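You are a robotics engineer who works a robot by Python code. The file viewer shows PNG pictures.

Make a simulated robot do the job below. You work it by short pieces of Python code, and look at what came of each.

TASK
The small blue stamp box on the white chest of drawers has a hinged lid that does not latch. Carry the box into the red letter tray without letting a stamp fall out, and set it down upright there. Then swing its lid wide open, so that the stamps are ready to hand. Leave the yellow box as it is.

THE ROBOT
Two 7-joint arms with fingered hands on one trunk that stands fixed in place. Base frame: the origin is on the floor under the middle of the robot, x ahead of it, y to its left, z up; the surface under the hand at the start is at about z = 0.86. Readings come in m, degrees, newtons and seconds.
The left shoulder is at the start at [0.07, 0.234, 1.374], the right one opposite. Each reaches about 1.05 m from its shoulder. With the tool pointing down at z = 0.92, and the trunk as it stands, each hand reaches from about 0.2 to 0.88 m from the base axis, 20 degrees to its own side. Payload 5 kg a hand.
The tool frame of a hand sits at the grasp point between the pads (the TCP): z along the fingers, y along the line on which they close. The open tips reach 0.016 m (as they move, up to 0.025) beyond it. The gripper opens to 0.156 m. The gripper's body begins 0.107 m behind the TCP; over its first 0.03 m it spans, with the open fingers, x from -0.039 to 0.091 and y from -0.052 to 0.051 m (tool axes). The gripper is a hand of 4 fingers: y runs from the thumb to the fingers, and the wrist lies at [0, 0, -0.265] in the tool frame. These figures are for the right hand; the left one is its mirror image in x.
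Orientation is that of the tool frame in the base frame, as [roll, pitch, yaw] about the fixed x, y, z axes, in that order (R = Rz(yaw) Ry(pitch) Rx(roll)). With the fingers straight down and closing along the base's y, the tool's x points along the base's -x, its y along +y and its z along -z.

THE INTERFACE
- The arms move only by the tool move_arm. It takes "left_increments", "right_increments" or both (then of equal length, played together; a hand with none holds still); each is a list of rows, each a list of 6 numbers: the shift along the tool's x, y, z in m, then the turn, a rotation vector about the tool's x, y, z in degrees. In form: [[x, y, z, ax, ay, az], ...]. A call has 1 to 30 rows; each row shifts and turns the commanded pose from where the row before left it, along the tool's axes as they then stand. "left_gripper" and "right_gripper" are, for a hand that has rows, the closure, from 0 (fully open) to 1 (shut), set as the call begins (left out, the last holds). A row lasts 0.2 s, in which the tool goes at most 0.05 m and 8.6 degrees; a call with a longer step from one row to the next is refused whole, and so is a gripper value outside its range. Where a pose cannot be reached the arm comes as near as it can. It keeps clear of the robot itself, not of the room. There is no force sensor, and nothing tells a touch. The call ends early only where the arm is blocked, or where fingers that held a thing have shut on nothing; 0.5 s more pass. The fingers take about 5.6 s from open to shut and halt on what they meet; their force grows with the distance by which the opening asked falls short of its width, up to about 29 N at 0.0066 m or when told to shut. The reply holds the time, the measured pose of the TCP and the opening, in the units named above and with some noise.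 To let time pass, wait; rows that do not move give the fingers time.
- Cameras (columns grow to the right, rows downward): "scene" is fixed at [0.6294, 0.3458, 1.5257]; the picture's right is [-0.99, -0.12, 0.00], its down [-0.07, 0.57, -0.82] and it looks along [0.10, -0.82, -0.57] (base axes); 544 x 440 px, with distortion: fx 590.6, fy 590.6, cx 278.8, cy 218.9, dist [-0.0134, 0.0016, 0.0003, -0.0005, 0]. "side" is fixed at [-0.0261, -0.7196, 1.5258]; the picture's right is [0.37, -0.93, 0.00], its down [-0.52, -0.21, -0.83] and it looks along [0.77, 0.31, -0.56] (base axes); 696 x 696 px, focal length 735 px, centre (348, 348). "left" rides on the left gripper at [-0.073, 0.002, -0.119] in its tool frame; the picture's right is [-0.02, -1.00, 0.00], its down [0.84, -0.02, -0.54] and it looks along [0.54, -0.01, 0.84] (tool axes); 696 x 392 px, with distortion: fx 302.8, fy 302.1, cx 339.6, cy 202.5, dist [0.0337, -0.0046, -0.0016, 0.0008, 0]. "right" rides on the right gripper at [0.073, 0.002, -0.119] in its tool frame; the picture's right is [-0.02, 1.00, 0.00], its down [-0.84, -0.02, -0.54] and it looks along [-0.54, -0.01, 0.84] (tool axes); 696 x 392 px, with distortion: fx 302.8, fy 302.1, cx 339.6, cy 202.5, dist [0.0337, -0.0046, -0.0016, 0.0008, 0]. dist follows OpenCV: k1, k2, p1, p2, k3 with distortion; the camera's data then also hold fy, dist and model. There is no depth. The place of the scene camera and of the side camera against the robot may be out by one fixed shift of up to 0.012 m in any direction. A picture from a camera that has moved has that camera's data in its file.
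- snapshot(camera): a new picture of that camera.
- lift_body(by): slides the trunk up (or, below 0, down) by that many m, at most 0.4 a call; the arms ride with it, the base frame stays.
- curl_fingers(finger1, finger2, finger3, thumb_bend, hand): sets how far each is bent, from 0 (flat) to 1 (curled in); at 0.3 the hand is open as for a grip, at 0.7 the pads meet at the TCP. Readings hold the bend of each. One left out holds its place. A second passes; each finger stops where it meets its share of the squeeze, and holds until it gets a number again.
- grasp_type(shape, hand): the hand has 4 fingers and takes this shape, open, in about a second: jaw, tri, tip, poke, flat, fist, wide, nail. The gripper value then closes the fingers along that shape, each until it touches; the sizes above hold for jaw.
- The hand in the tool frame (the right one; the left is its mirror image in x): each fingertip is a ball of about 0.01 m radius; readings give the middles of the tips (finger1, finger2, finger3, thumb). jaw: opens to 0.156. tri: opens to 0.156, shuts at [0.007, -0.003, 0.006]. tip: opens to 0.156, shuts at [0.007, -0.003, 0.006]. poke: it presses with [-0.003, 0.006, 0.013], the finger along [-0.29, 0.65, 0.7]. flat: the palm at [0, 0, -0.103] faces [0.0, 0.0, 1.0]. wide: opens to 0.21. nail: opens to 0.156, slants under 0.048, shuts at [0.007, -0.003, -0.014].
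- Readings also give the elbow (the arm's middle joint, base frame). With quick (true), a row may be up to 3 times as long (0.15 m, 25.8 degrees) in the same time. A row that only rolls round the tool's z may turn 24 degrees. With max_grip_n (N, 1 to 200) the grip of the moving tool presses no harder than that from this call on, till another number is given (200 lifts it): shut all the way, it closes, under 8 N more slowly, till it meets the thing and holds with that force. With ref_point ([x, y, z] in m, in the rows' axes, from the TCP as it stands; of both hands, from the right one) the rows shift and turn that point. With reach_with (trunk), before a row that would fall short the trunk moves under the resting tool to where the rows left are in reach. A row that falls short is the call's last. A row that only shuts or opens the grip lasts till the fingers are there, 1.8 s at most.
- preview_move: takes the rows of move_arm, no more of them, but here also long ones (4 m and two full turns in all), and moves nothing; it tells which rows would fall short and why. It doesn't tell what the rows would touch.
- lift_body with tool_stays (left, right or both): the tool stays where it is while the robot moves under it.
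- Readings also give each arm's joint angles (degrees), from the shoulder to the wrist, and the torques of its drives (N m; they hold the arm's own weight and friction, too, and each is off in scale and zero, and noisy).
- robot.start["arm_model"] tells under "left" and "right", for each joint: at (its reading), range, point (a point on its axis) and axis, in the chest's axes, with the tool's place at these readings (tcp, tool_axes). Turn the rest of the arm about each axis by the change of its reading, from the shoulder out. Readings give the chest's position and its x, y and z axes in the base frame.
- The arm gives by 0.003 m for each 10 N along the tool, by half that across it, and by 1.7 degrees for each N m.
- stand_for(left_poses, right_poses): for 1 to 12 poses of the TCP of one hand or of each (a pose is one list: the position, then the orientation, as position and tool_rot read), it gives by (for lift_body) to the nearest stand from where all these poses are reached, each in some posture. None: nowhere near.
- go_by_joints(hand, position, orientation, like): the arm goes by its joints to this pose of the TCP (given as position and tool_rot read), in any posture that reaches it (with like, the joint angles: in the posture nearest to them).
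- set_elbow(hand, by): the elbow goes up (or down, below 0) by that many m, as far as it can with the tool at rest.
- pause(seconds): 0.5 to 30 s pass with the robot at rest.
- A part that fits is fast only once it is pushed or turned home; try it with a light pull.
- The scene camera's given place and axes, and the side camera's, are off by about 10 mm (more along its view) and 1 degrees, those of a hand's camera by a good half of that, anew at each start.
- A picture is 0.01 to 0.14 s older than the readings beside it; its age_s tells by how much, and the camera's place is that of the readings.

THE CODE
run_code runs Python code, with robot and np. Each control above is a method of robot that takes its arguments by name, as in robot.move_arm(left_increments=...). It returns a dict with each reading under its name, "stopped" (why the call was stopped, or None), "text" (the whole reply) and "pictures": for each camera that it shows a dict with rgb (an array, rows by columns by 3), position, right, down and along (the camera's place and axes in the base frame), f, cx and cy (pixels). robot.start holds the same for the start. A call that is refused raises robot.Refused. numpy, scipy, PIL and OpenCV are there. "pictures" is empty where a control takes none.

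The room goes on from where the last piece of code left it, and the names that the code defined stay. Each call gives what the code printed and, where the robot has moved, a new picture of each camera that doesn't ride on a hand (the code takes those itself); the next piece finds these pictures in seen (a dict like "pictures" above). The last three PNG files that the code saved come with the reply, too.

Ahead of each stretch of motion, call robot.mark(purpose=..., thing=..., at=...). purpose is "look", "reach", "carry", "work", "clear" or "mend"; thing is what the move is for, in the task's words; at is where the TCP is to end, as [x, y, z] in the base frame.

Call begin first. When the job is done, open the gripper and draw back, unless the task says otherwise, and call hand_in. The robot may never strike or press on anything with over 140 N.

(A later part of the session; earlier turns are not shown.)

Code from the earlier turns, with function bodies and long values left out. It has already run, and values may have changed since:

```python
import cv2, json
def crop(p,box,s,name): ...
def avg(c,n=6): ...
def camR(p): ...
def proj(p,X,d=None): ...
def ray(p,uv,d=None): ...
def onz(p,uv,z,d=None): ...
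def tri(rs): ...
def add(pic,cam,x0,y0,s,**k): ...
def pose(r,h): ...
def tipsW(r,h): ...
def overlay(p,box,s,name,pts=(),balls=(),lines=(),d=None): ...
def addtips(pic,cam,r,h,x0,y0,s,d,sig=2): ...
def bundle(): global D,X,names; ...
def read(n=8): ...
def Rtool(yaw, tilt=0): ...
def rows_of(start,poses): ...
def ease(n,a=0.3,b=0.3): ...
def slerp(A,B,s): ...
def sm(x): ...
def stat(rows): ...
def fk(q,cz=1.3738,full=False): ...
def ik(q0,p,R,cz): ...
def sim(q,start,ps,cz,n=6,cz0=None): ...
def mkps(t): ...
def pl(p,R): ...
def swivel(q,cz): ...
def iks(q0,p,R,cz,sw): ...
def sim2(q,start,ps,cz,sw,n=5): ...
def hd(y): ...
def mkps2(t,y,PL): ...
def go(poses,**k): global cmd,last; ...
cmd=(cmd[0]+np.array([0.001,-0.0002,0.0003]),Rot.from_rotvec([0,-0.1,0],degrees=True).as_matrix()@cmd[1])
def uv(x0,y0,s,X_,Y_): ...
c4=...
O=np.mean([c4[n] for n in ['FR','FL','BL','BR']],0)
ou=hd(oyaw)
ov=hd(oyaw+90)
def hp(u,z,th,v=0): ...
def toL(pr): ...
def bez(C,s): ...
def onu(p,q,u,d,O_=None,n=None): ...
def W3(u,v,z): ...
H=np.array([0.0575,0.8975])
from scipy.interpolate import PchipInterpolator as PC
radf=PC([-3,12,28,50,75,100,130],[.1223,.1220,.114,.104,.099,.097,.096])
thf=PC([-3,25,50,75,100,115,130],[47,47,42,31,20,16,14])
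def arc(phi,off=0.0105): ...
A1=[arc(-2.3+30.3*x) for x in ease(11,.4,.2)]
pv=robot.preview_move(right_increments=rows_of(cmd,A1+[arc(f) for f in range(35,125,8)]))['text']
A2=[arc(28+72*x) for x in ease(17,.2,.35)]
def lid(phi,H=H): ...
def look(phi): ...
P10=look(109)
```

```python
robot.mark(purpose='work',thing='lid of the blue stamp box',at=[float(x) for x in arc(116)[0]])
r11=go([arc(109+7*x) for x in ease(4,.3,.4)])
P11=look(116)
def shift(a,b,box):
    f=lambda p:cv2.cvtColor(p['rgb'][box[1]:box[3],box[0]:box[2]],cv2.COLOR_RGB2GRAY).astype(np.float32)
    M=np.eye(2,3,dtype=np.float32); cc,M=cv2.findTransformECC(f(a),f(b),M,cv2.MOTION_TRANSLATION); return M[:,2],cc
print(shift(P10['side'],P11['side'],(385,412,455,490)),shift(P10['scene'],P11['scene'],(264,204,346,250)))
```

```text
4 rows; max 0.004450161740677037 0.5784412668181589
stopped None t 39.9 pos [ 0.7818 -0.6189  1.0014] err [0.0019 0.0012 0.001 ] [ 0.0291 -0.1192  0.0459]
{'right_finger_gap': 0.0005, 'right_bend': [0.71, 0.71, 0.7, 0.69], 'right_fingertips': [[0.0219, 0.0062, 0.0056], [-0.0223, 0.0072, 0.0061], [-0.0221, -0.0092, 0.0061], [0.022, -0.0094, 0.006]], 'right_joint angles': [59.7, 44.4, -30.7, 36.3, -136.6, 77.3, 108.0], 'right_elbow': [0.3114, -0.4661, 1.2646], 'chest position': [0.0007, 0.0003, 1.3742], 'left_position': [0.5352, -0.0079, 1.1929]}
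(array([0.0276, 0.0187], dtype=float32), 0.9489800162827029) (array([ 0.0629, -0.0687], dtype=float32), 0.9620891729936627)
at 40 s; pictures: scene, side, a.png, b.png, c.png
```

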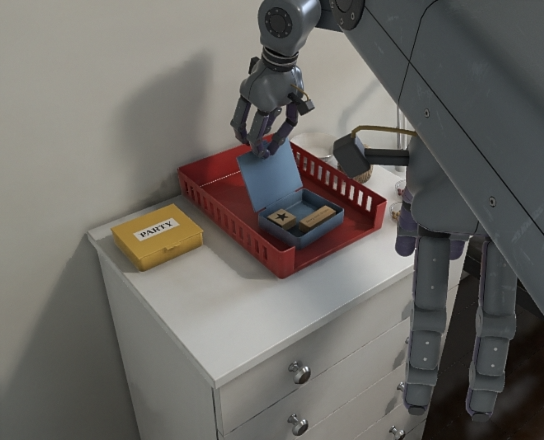

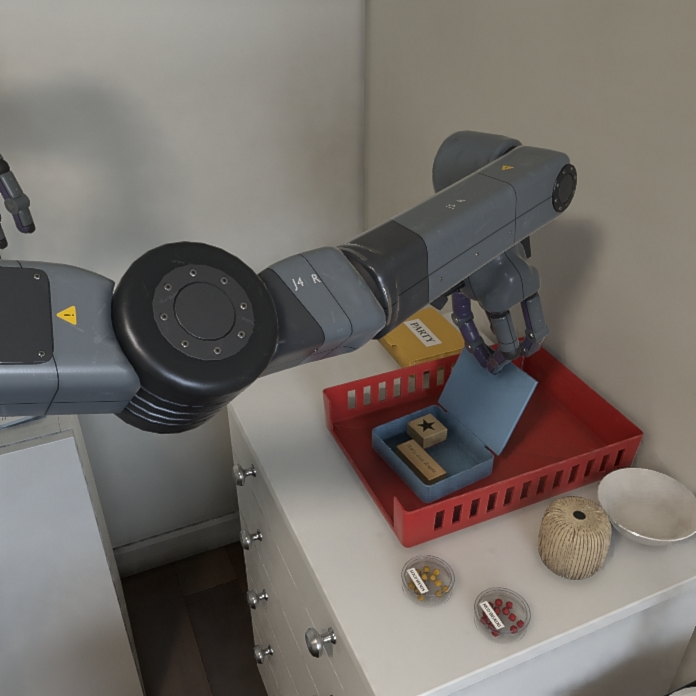

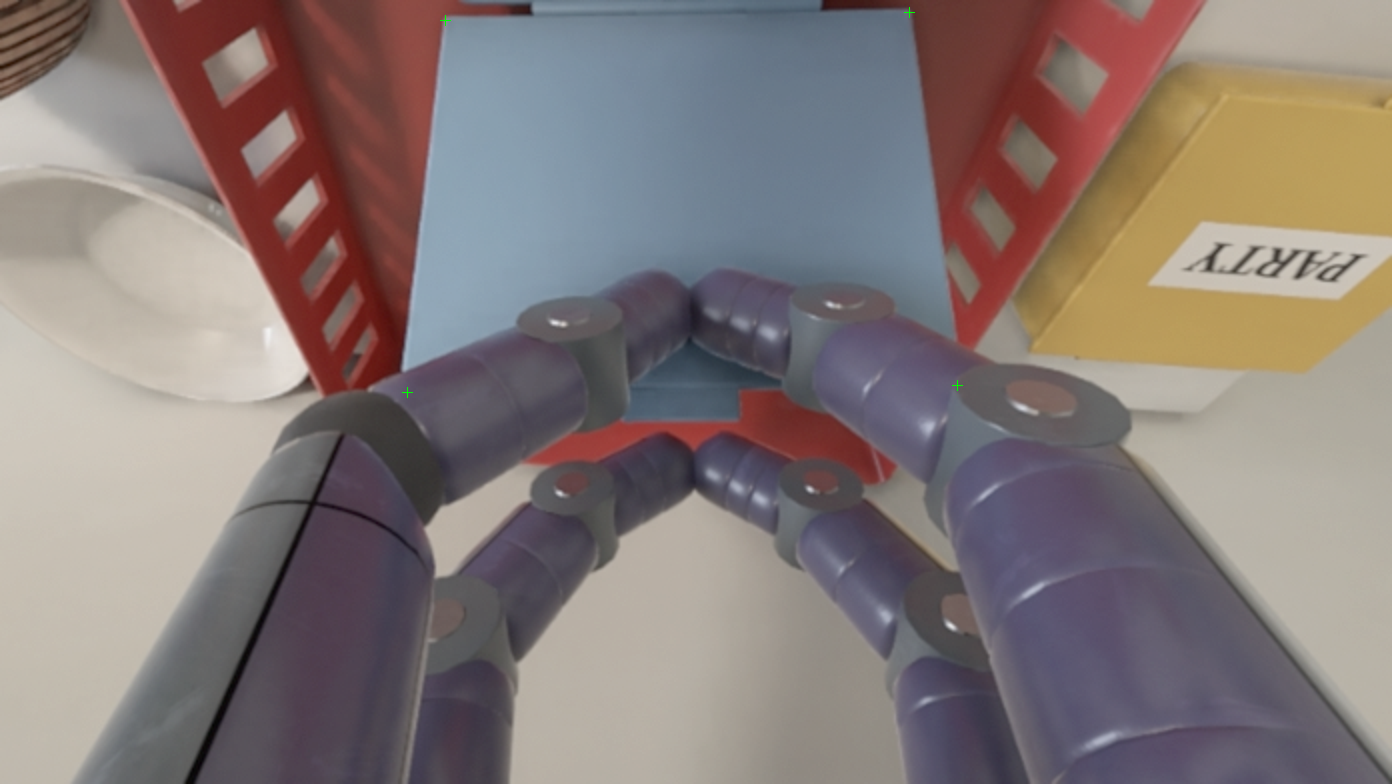

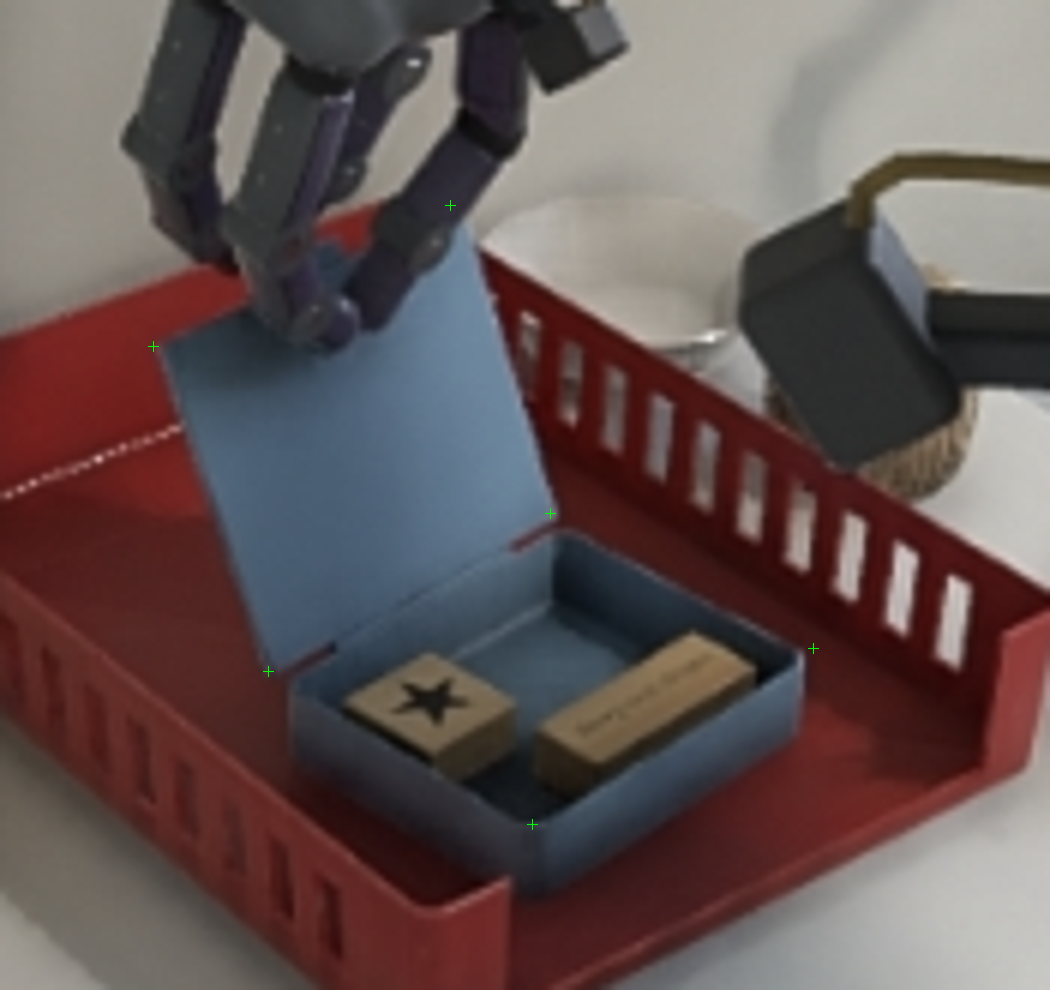

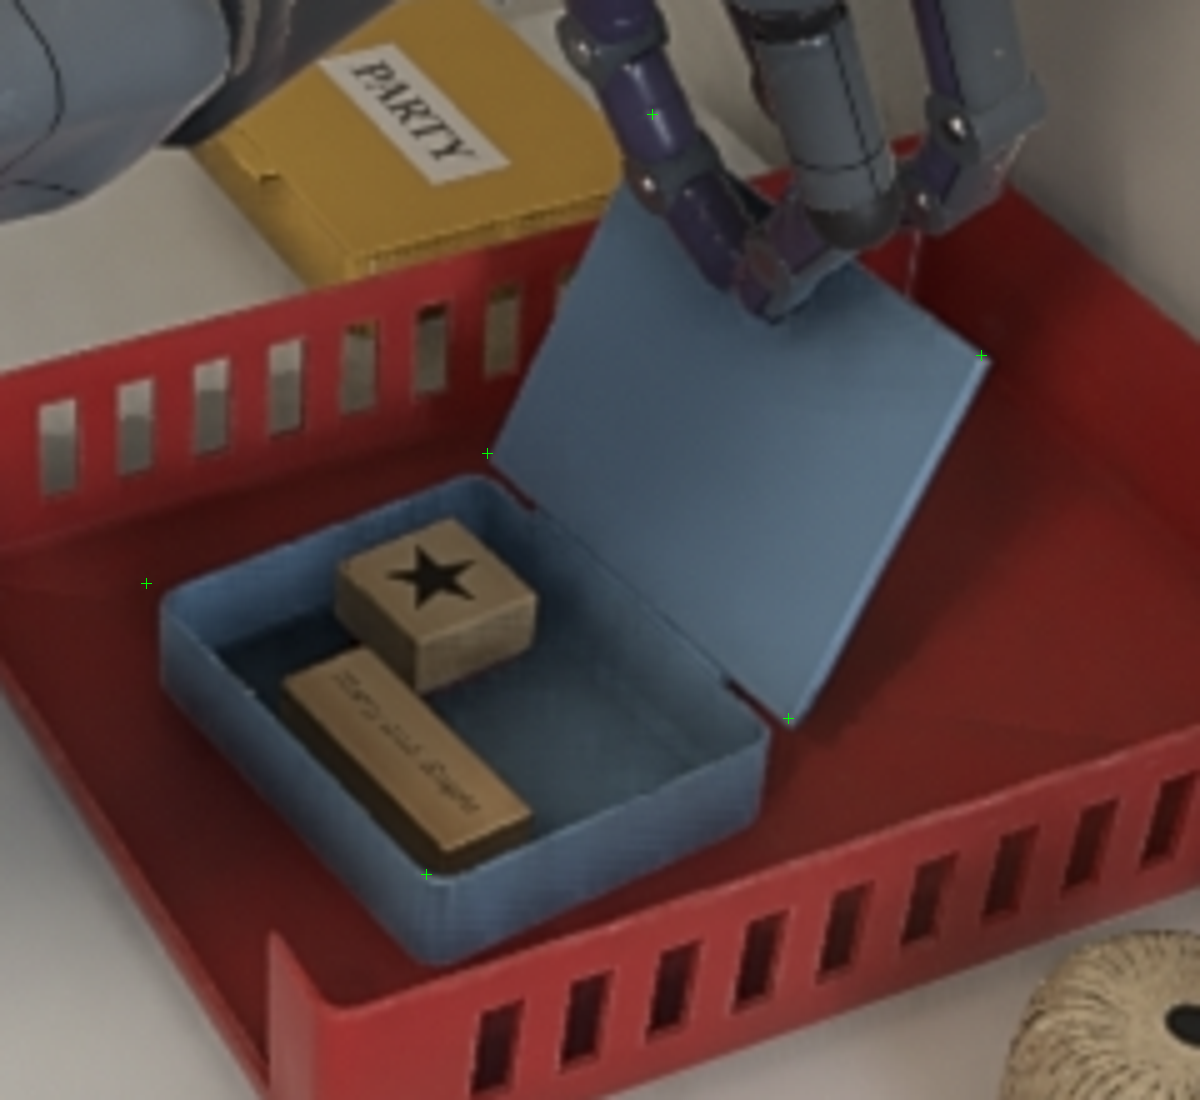

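```python
th116=float(thf(116)); r116=float(radf(116))
thf=PC([116,124,135,150],[th116,17,21,26]); radf=PC([116,150],[r116,r116])
print(robot.preview_move(right_increments=rows_of(cmd,[arc(f) for f in range(118,150,3)]))['text'])
robot.mark(purpose='work',thing='lid of the blue stamp box',at=[float(x) for x in arc(135)[0]])
phi=116
for tgt in [124,134]:
    r12=go([arc(phi+(tgt-phi)*x) for x in ease(5,.3,.4)]); phi=tgt
    P12=look(phi)
    sh=shift(P11['side'],P12['side'],(385,412,455,490)); print(phi,sh)
    if np.linalg.norm(sh[0])>0.5 or r12['stopped']: break
```

```text
every row is in reach
right fingertips at the last pose, as now bent (base frame): [[0.802, -0.629, 0.959], [0.834, -0.653, 0.978], [0.824, -0.665, 0.978], [0.792, -0.642, 0.959]]
5 rows; max 0.003803144969635675 0.37918586434751517
stopped None t 41.4 pos [ 0.7882 -0.6288  0.9957] err [-0.0012 -0.0012  0.0003] [-0.1036  0.3342 -0.0687]
{'right_finger_gap': 0.0002, 'right_bend': [0.71, 0.71, 0.71, 0.7], 'right_fingertips': [[0.0219, 0.0062, 0.0056], [-0.0221, 0.0053, 0.0066], [-0.0219, -0.0078, 0.0052], [0.0223, -0.0091, 0.0065]], 'right_joint angles': [61.9, 42.7, -31.1, 31.6, -138.0, 74.8, 106.2], 'right_elbow': [0.3223, -0.4632, 1.2723], 'chest position': [0.0005, 0.0003, 1.3742], 'left_position': [0.535, -0.0079, 1.193]}
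124 (array([ 9.1143, -3.3854], dtype=float32), 0.9684865971763528)
at 41 s; pictures: scene, side, a.png, b.png, c.png
```

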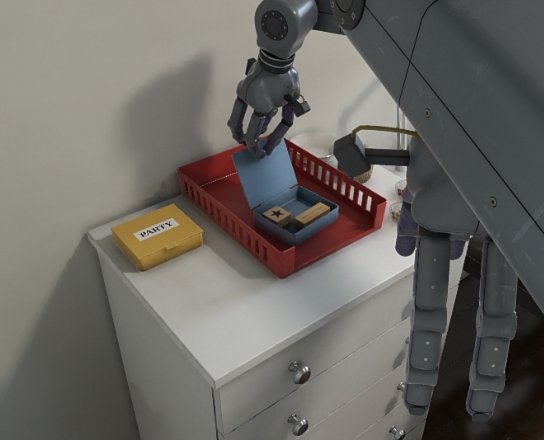

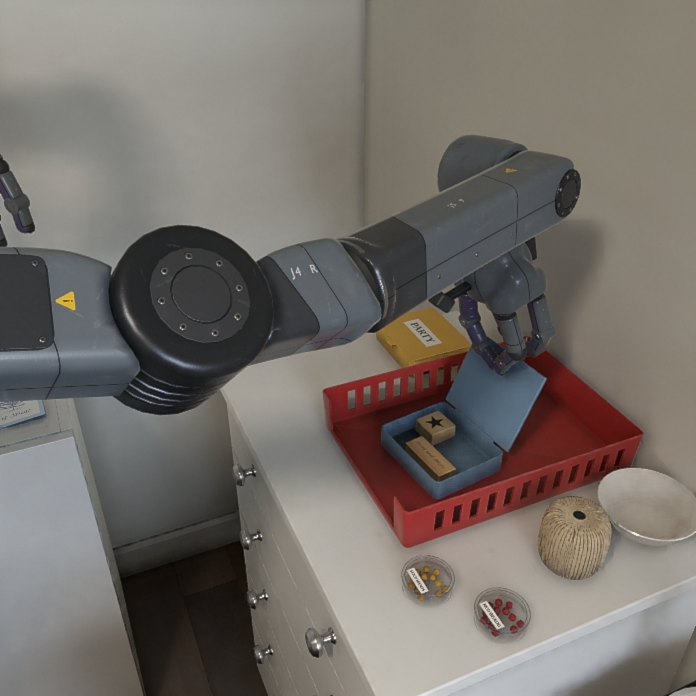

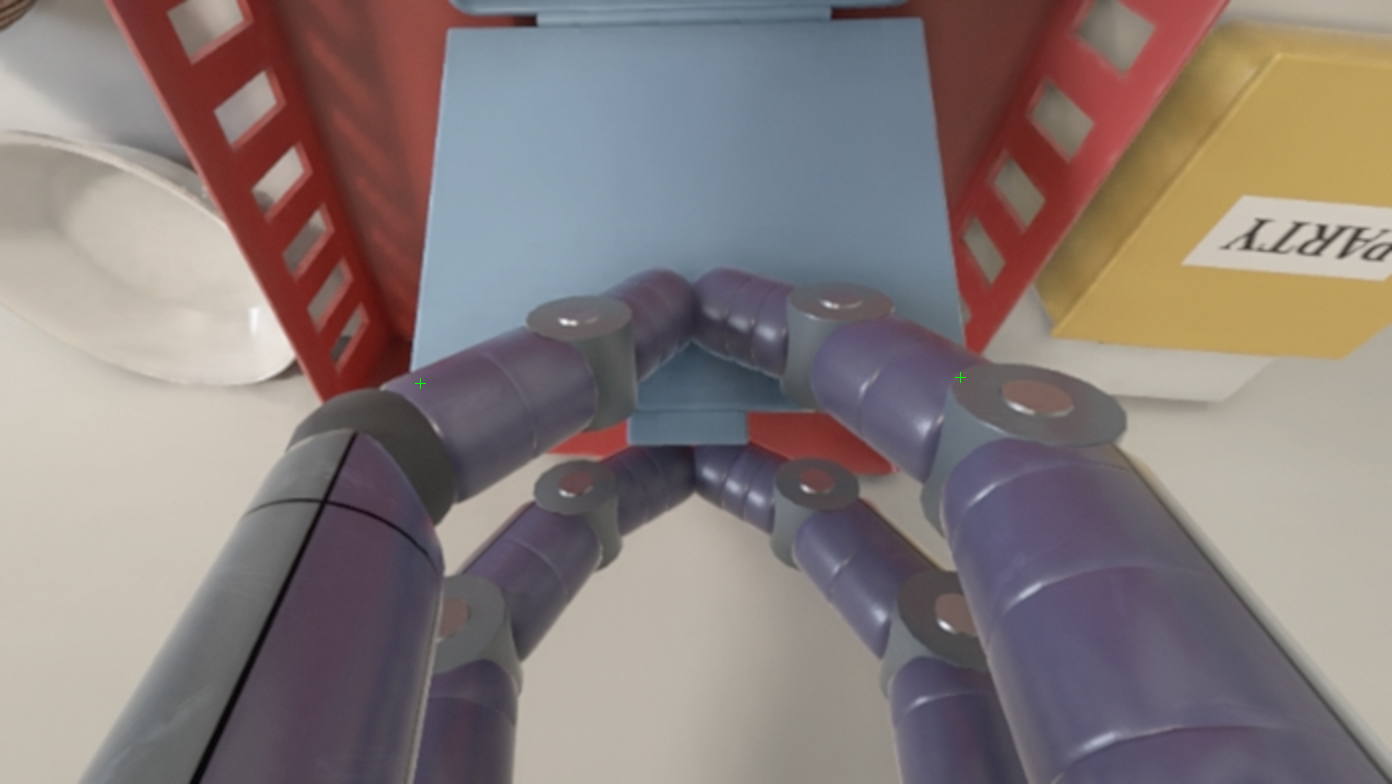

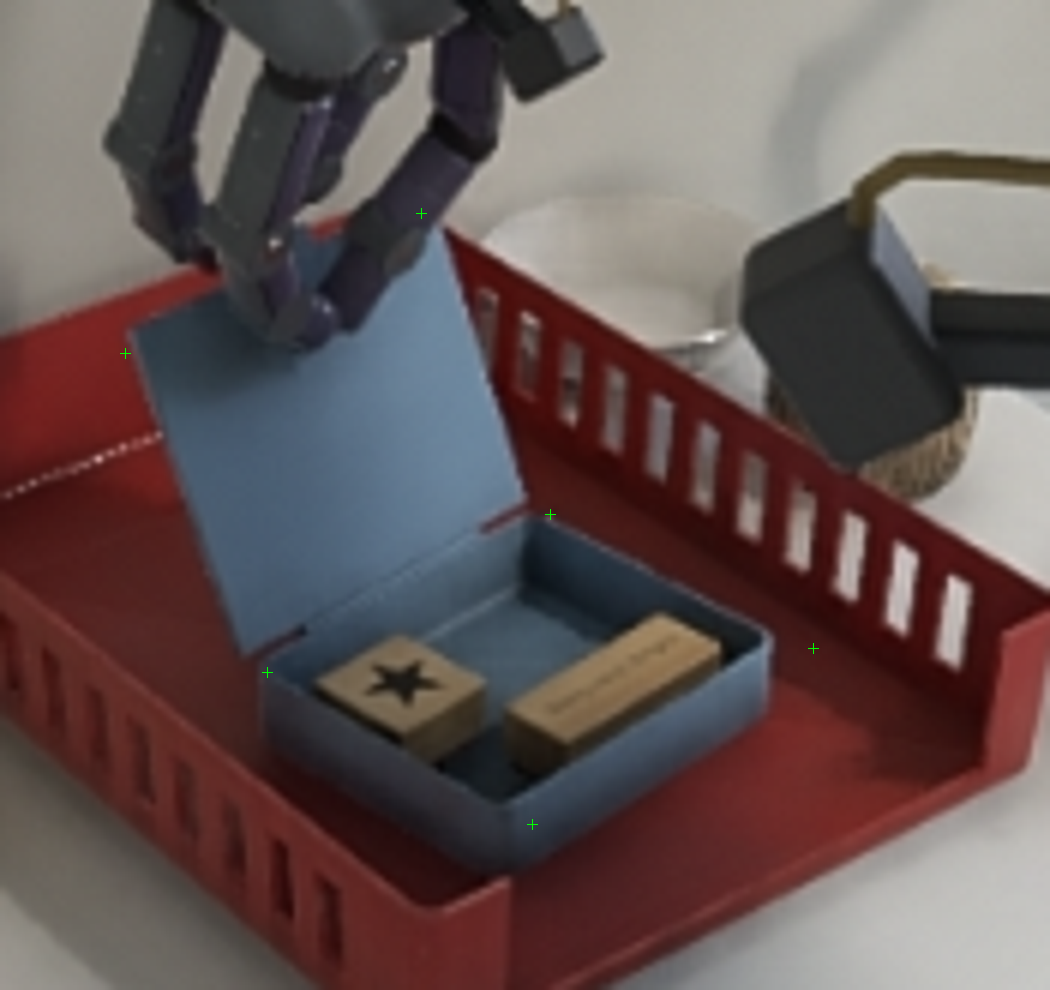

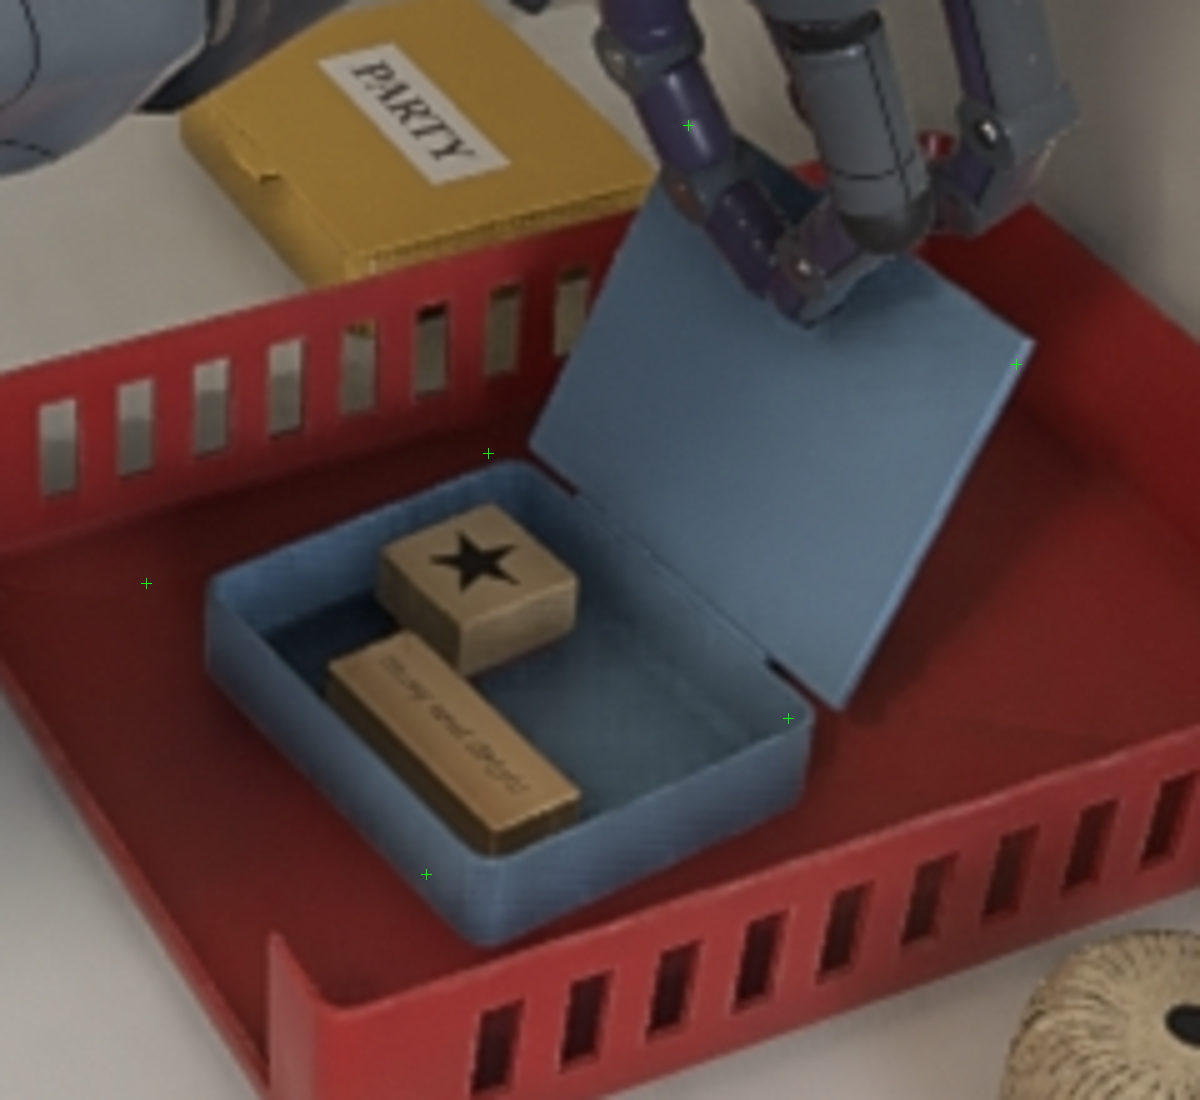

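```python
L0=toL(cmd); s=ease(20,.15,.45)
Ck=[hp(a,b,17-5*sm(x),0.0012) for (a,b),x in zip(bez([L0[:2],[L0[0],1.05],[L0[0]-.01,1.10],[-0.07,1.13]],s),s)]
print([toL(c)[:2] for c in Ck[:7]])
pv=robot.preview_move(right_increments=rows_of(cmd,Ck))['text']; print(pv)
if pv.startswith('every'):
    robot.mark(purpose='clear',thing='lid of the blue stamp box',at=[float(x) for x in Ck[-1][0]])
    r13=go(Ck,right_gripper=0)
    r14=robot.pause(seconds=1.5); print(r14['right_finger_gap'])
    P13={c:avg(c,3) for c in ['scene','side','right']}
    H2=H+[0.013,0]
    overlay(P13['right'],(0,0,696,392),2,'a.png',pts=lid(116,H2),d=D['right'])
    overlay(P13['scene'],(80,110,400,300),4,'b.png',pts=lid(116,H2)+[X[n] for n in ['tFL','tFR','tBL','tBR','yFL','yFR','yBL','yBR']],d=D['scene'])
```

```text
[array([0.1026, 0.9858]), array([0.1025, 0.996 ]), array([0.1015, 1.0122]), array([0.0987, 1.0293]), array([0.0934, 1.0458]), array([0.085, 1.061]), array([0.0737, 1.0741])]
every row is in reach
right fingertips at the last pose, as now bent (base frame): [[0.641, -0.504, 1.132], [0.675, -0.531, 1.141], [0.667, -0.542, 1.141], [0.632, -0.516, 1.132]]
20 rows; max 0.017240065506892912 0.50995637551606
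stopped None t 45.5 pos [ 0.6542 -0.5208  1.1427] err [0.0002 0.0013 0.0023] [-0.0772  0.06    0.0978]
{'right_finger_gap': 0.1552, 'right_bend': [0.3, 0.3, 0.3, 0.3], 'right_fingertips': [[0.022, 0.0865, 0.0062], [-0.0223, 0.0882, 0.0059], [-0.0227, -0.0872, 0.0057], [0.0216, -0.0869, 0.0066]], 'right_joint angles': [46.5, 65.2, -26.6, 81.5, -119.1, 99.7, 129.0], 'right_elbow': [0.2066, -0.5483, 1.2865], 'chest position': [0.0006, 0.0003, 1.3742], 'left_position': [0.535, -0.0079, 1.193]}
0.1552
at 47 s; pictures: scene, side, a.png, b.png
```

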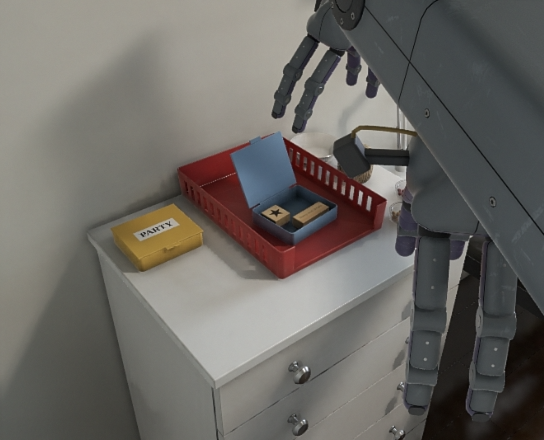

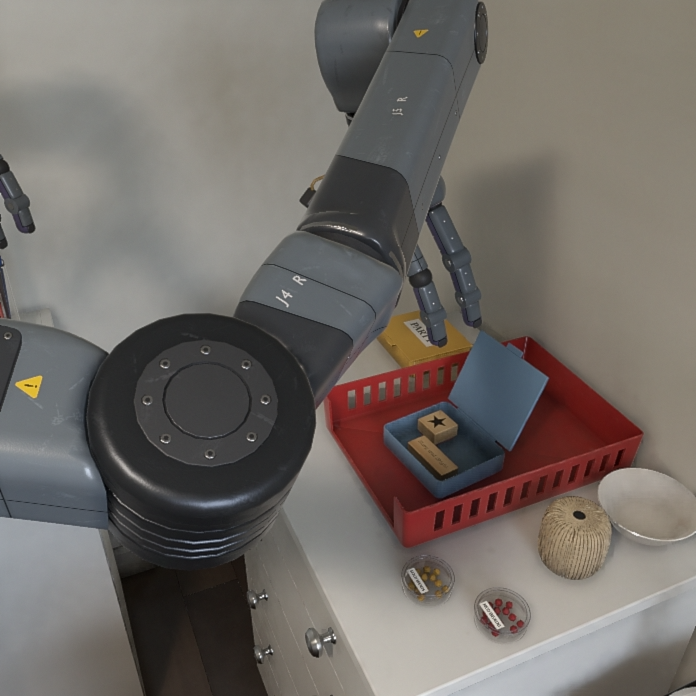

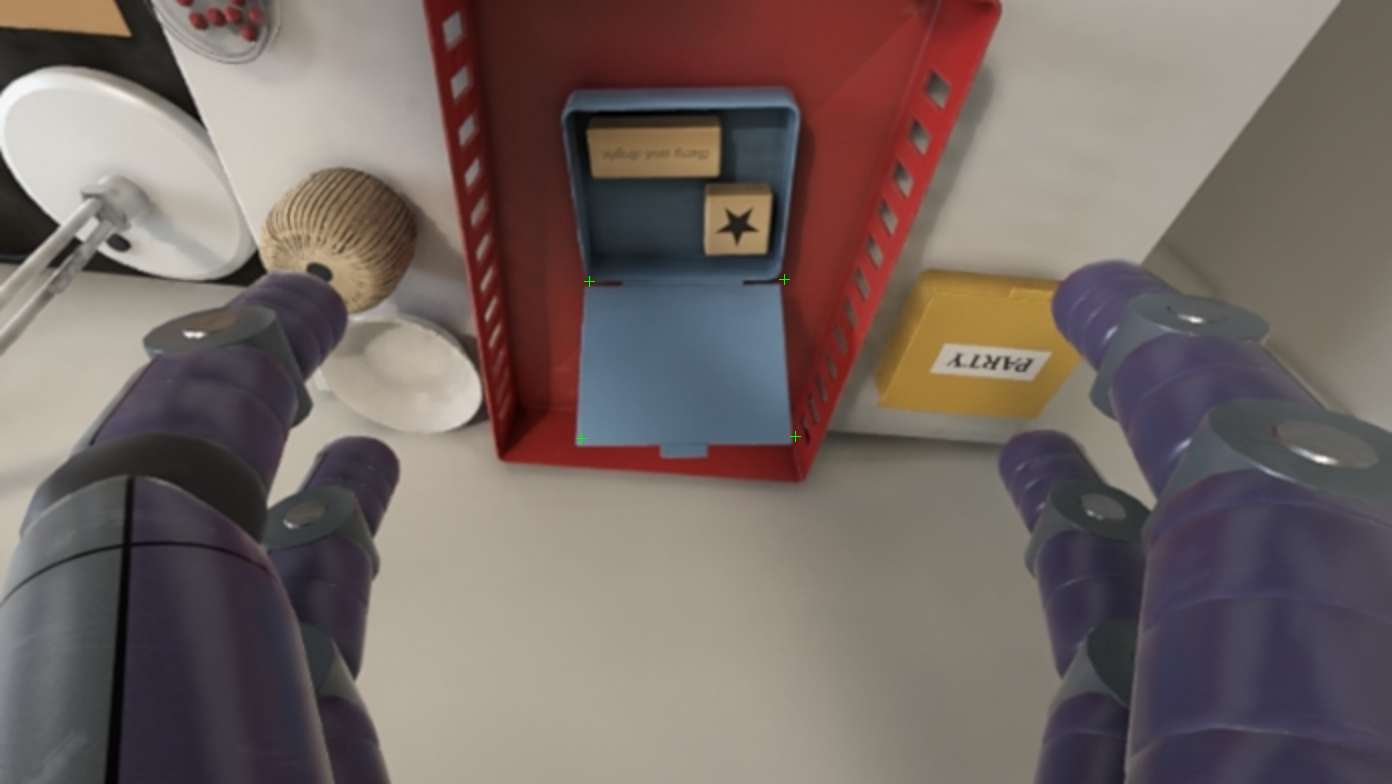

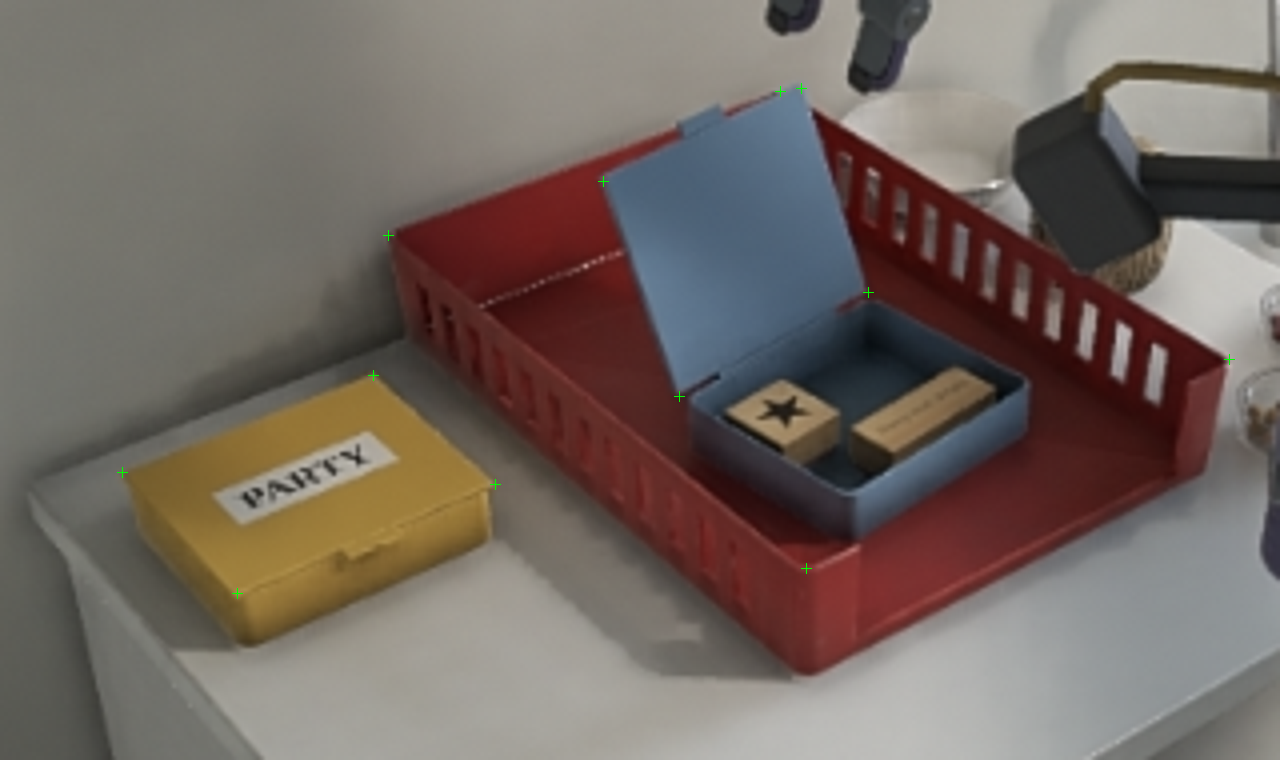

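Request:
hand_in()

```text
Handed in.
```

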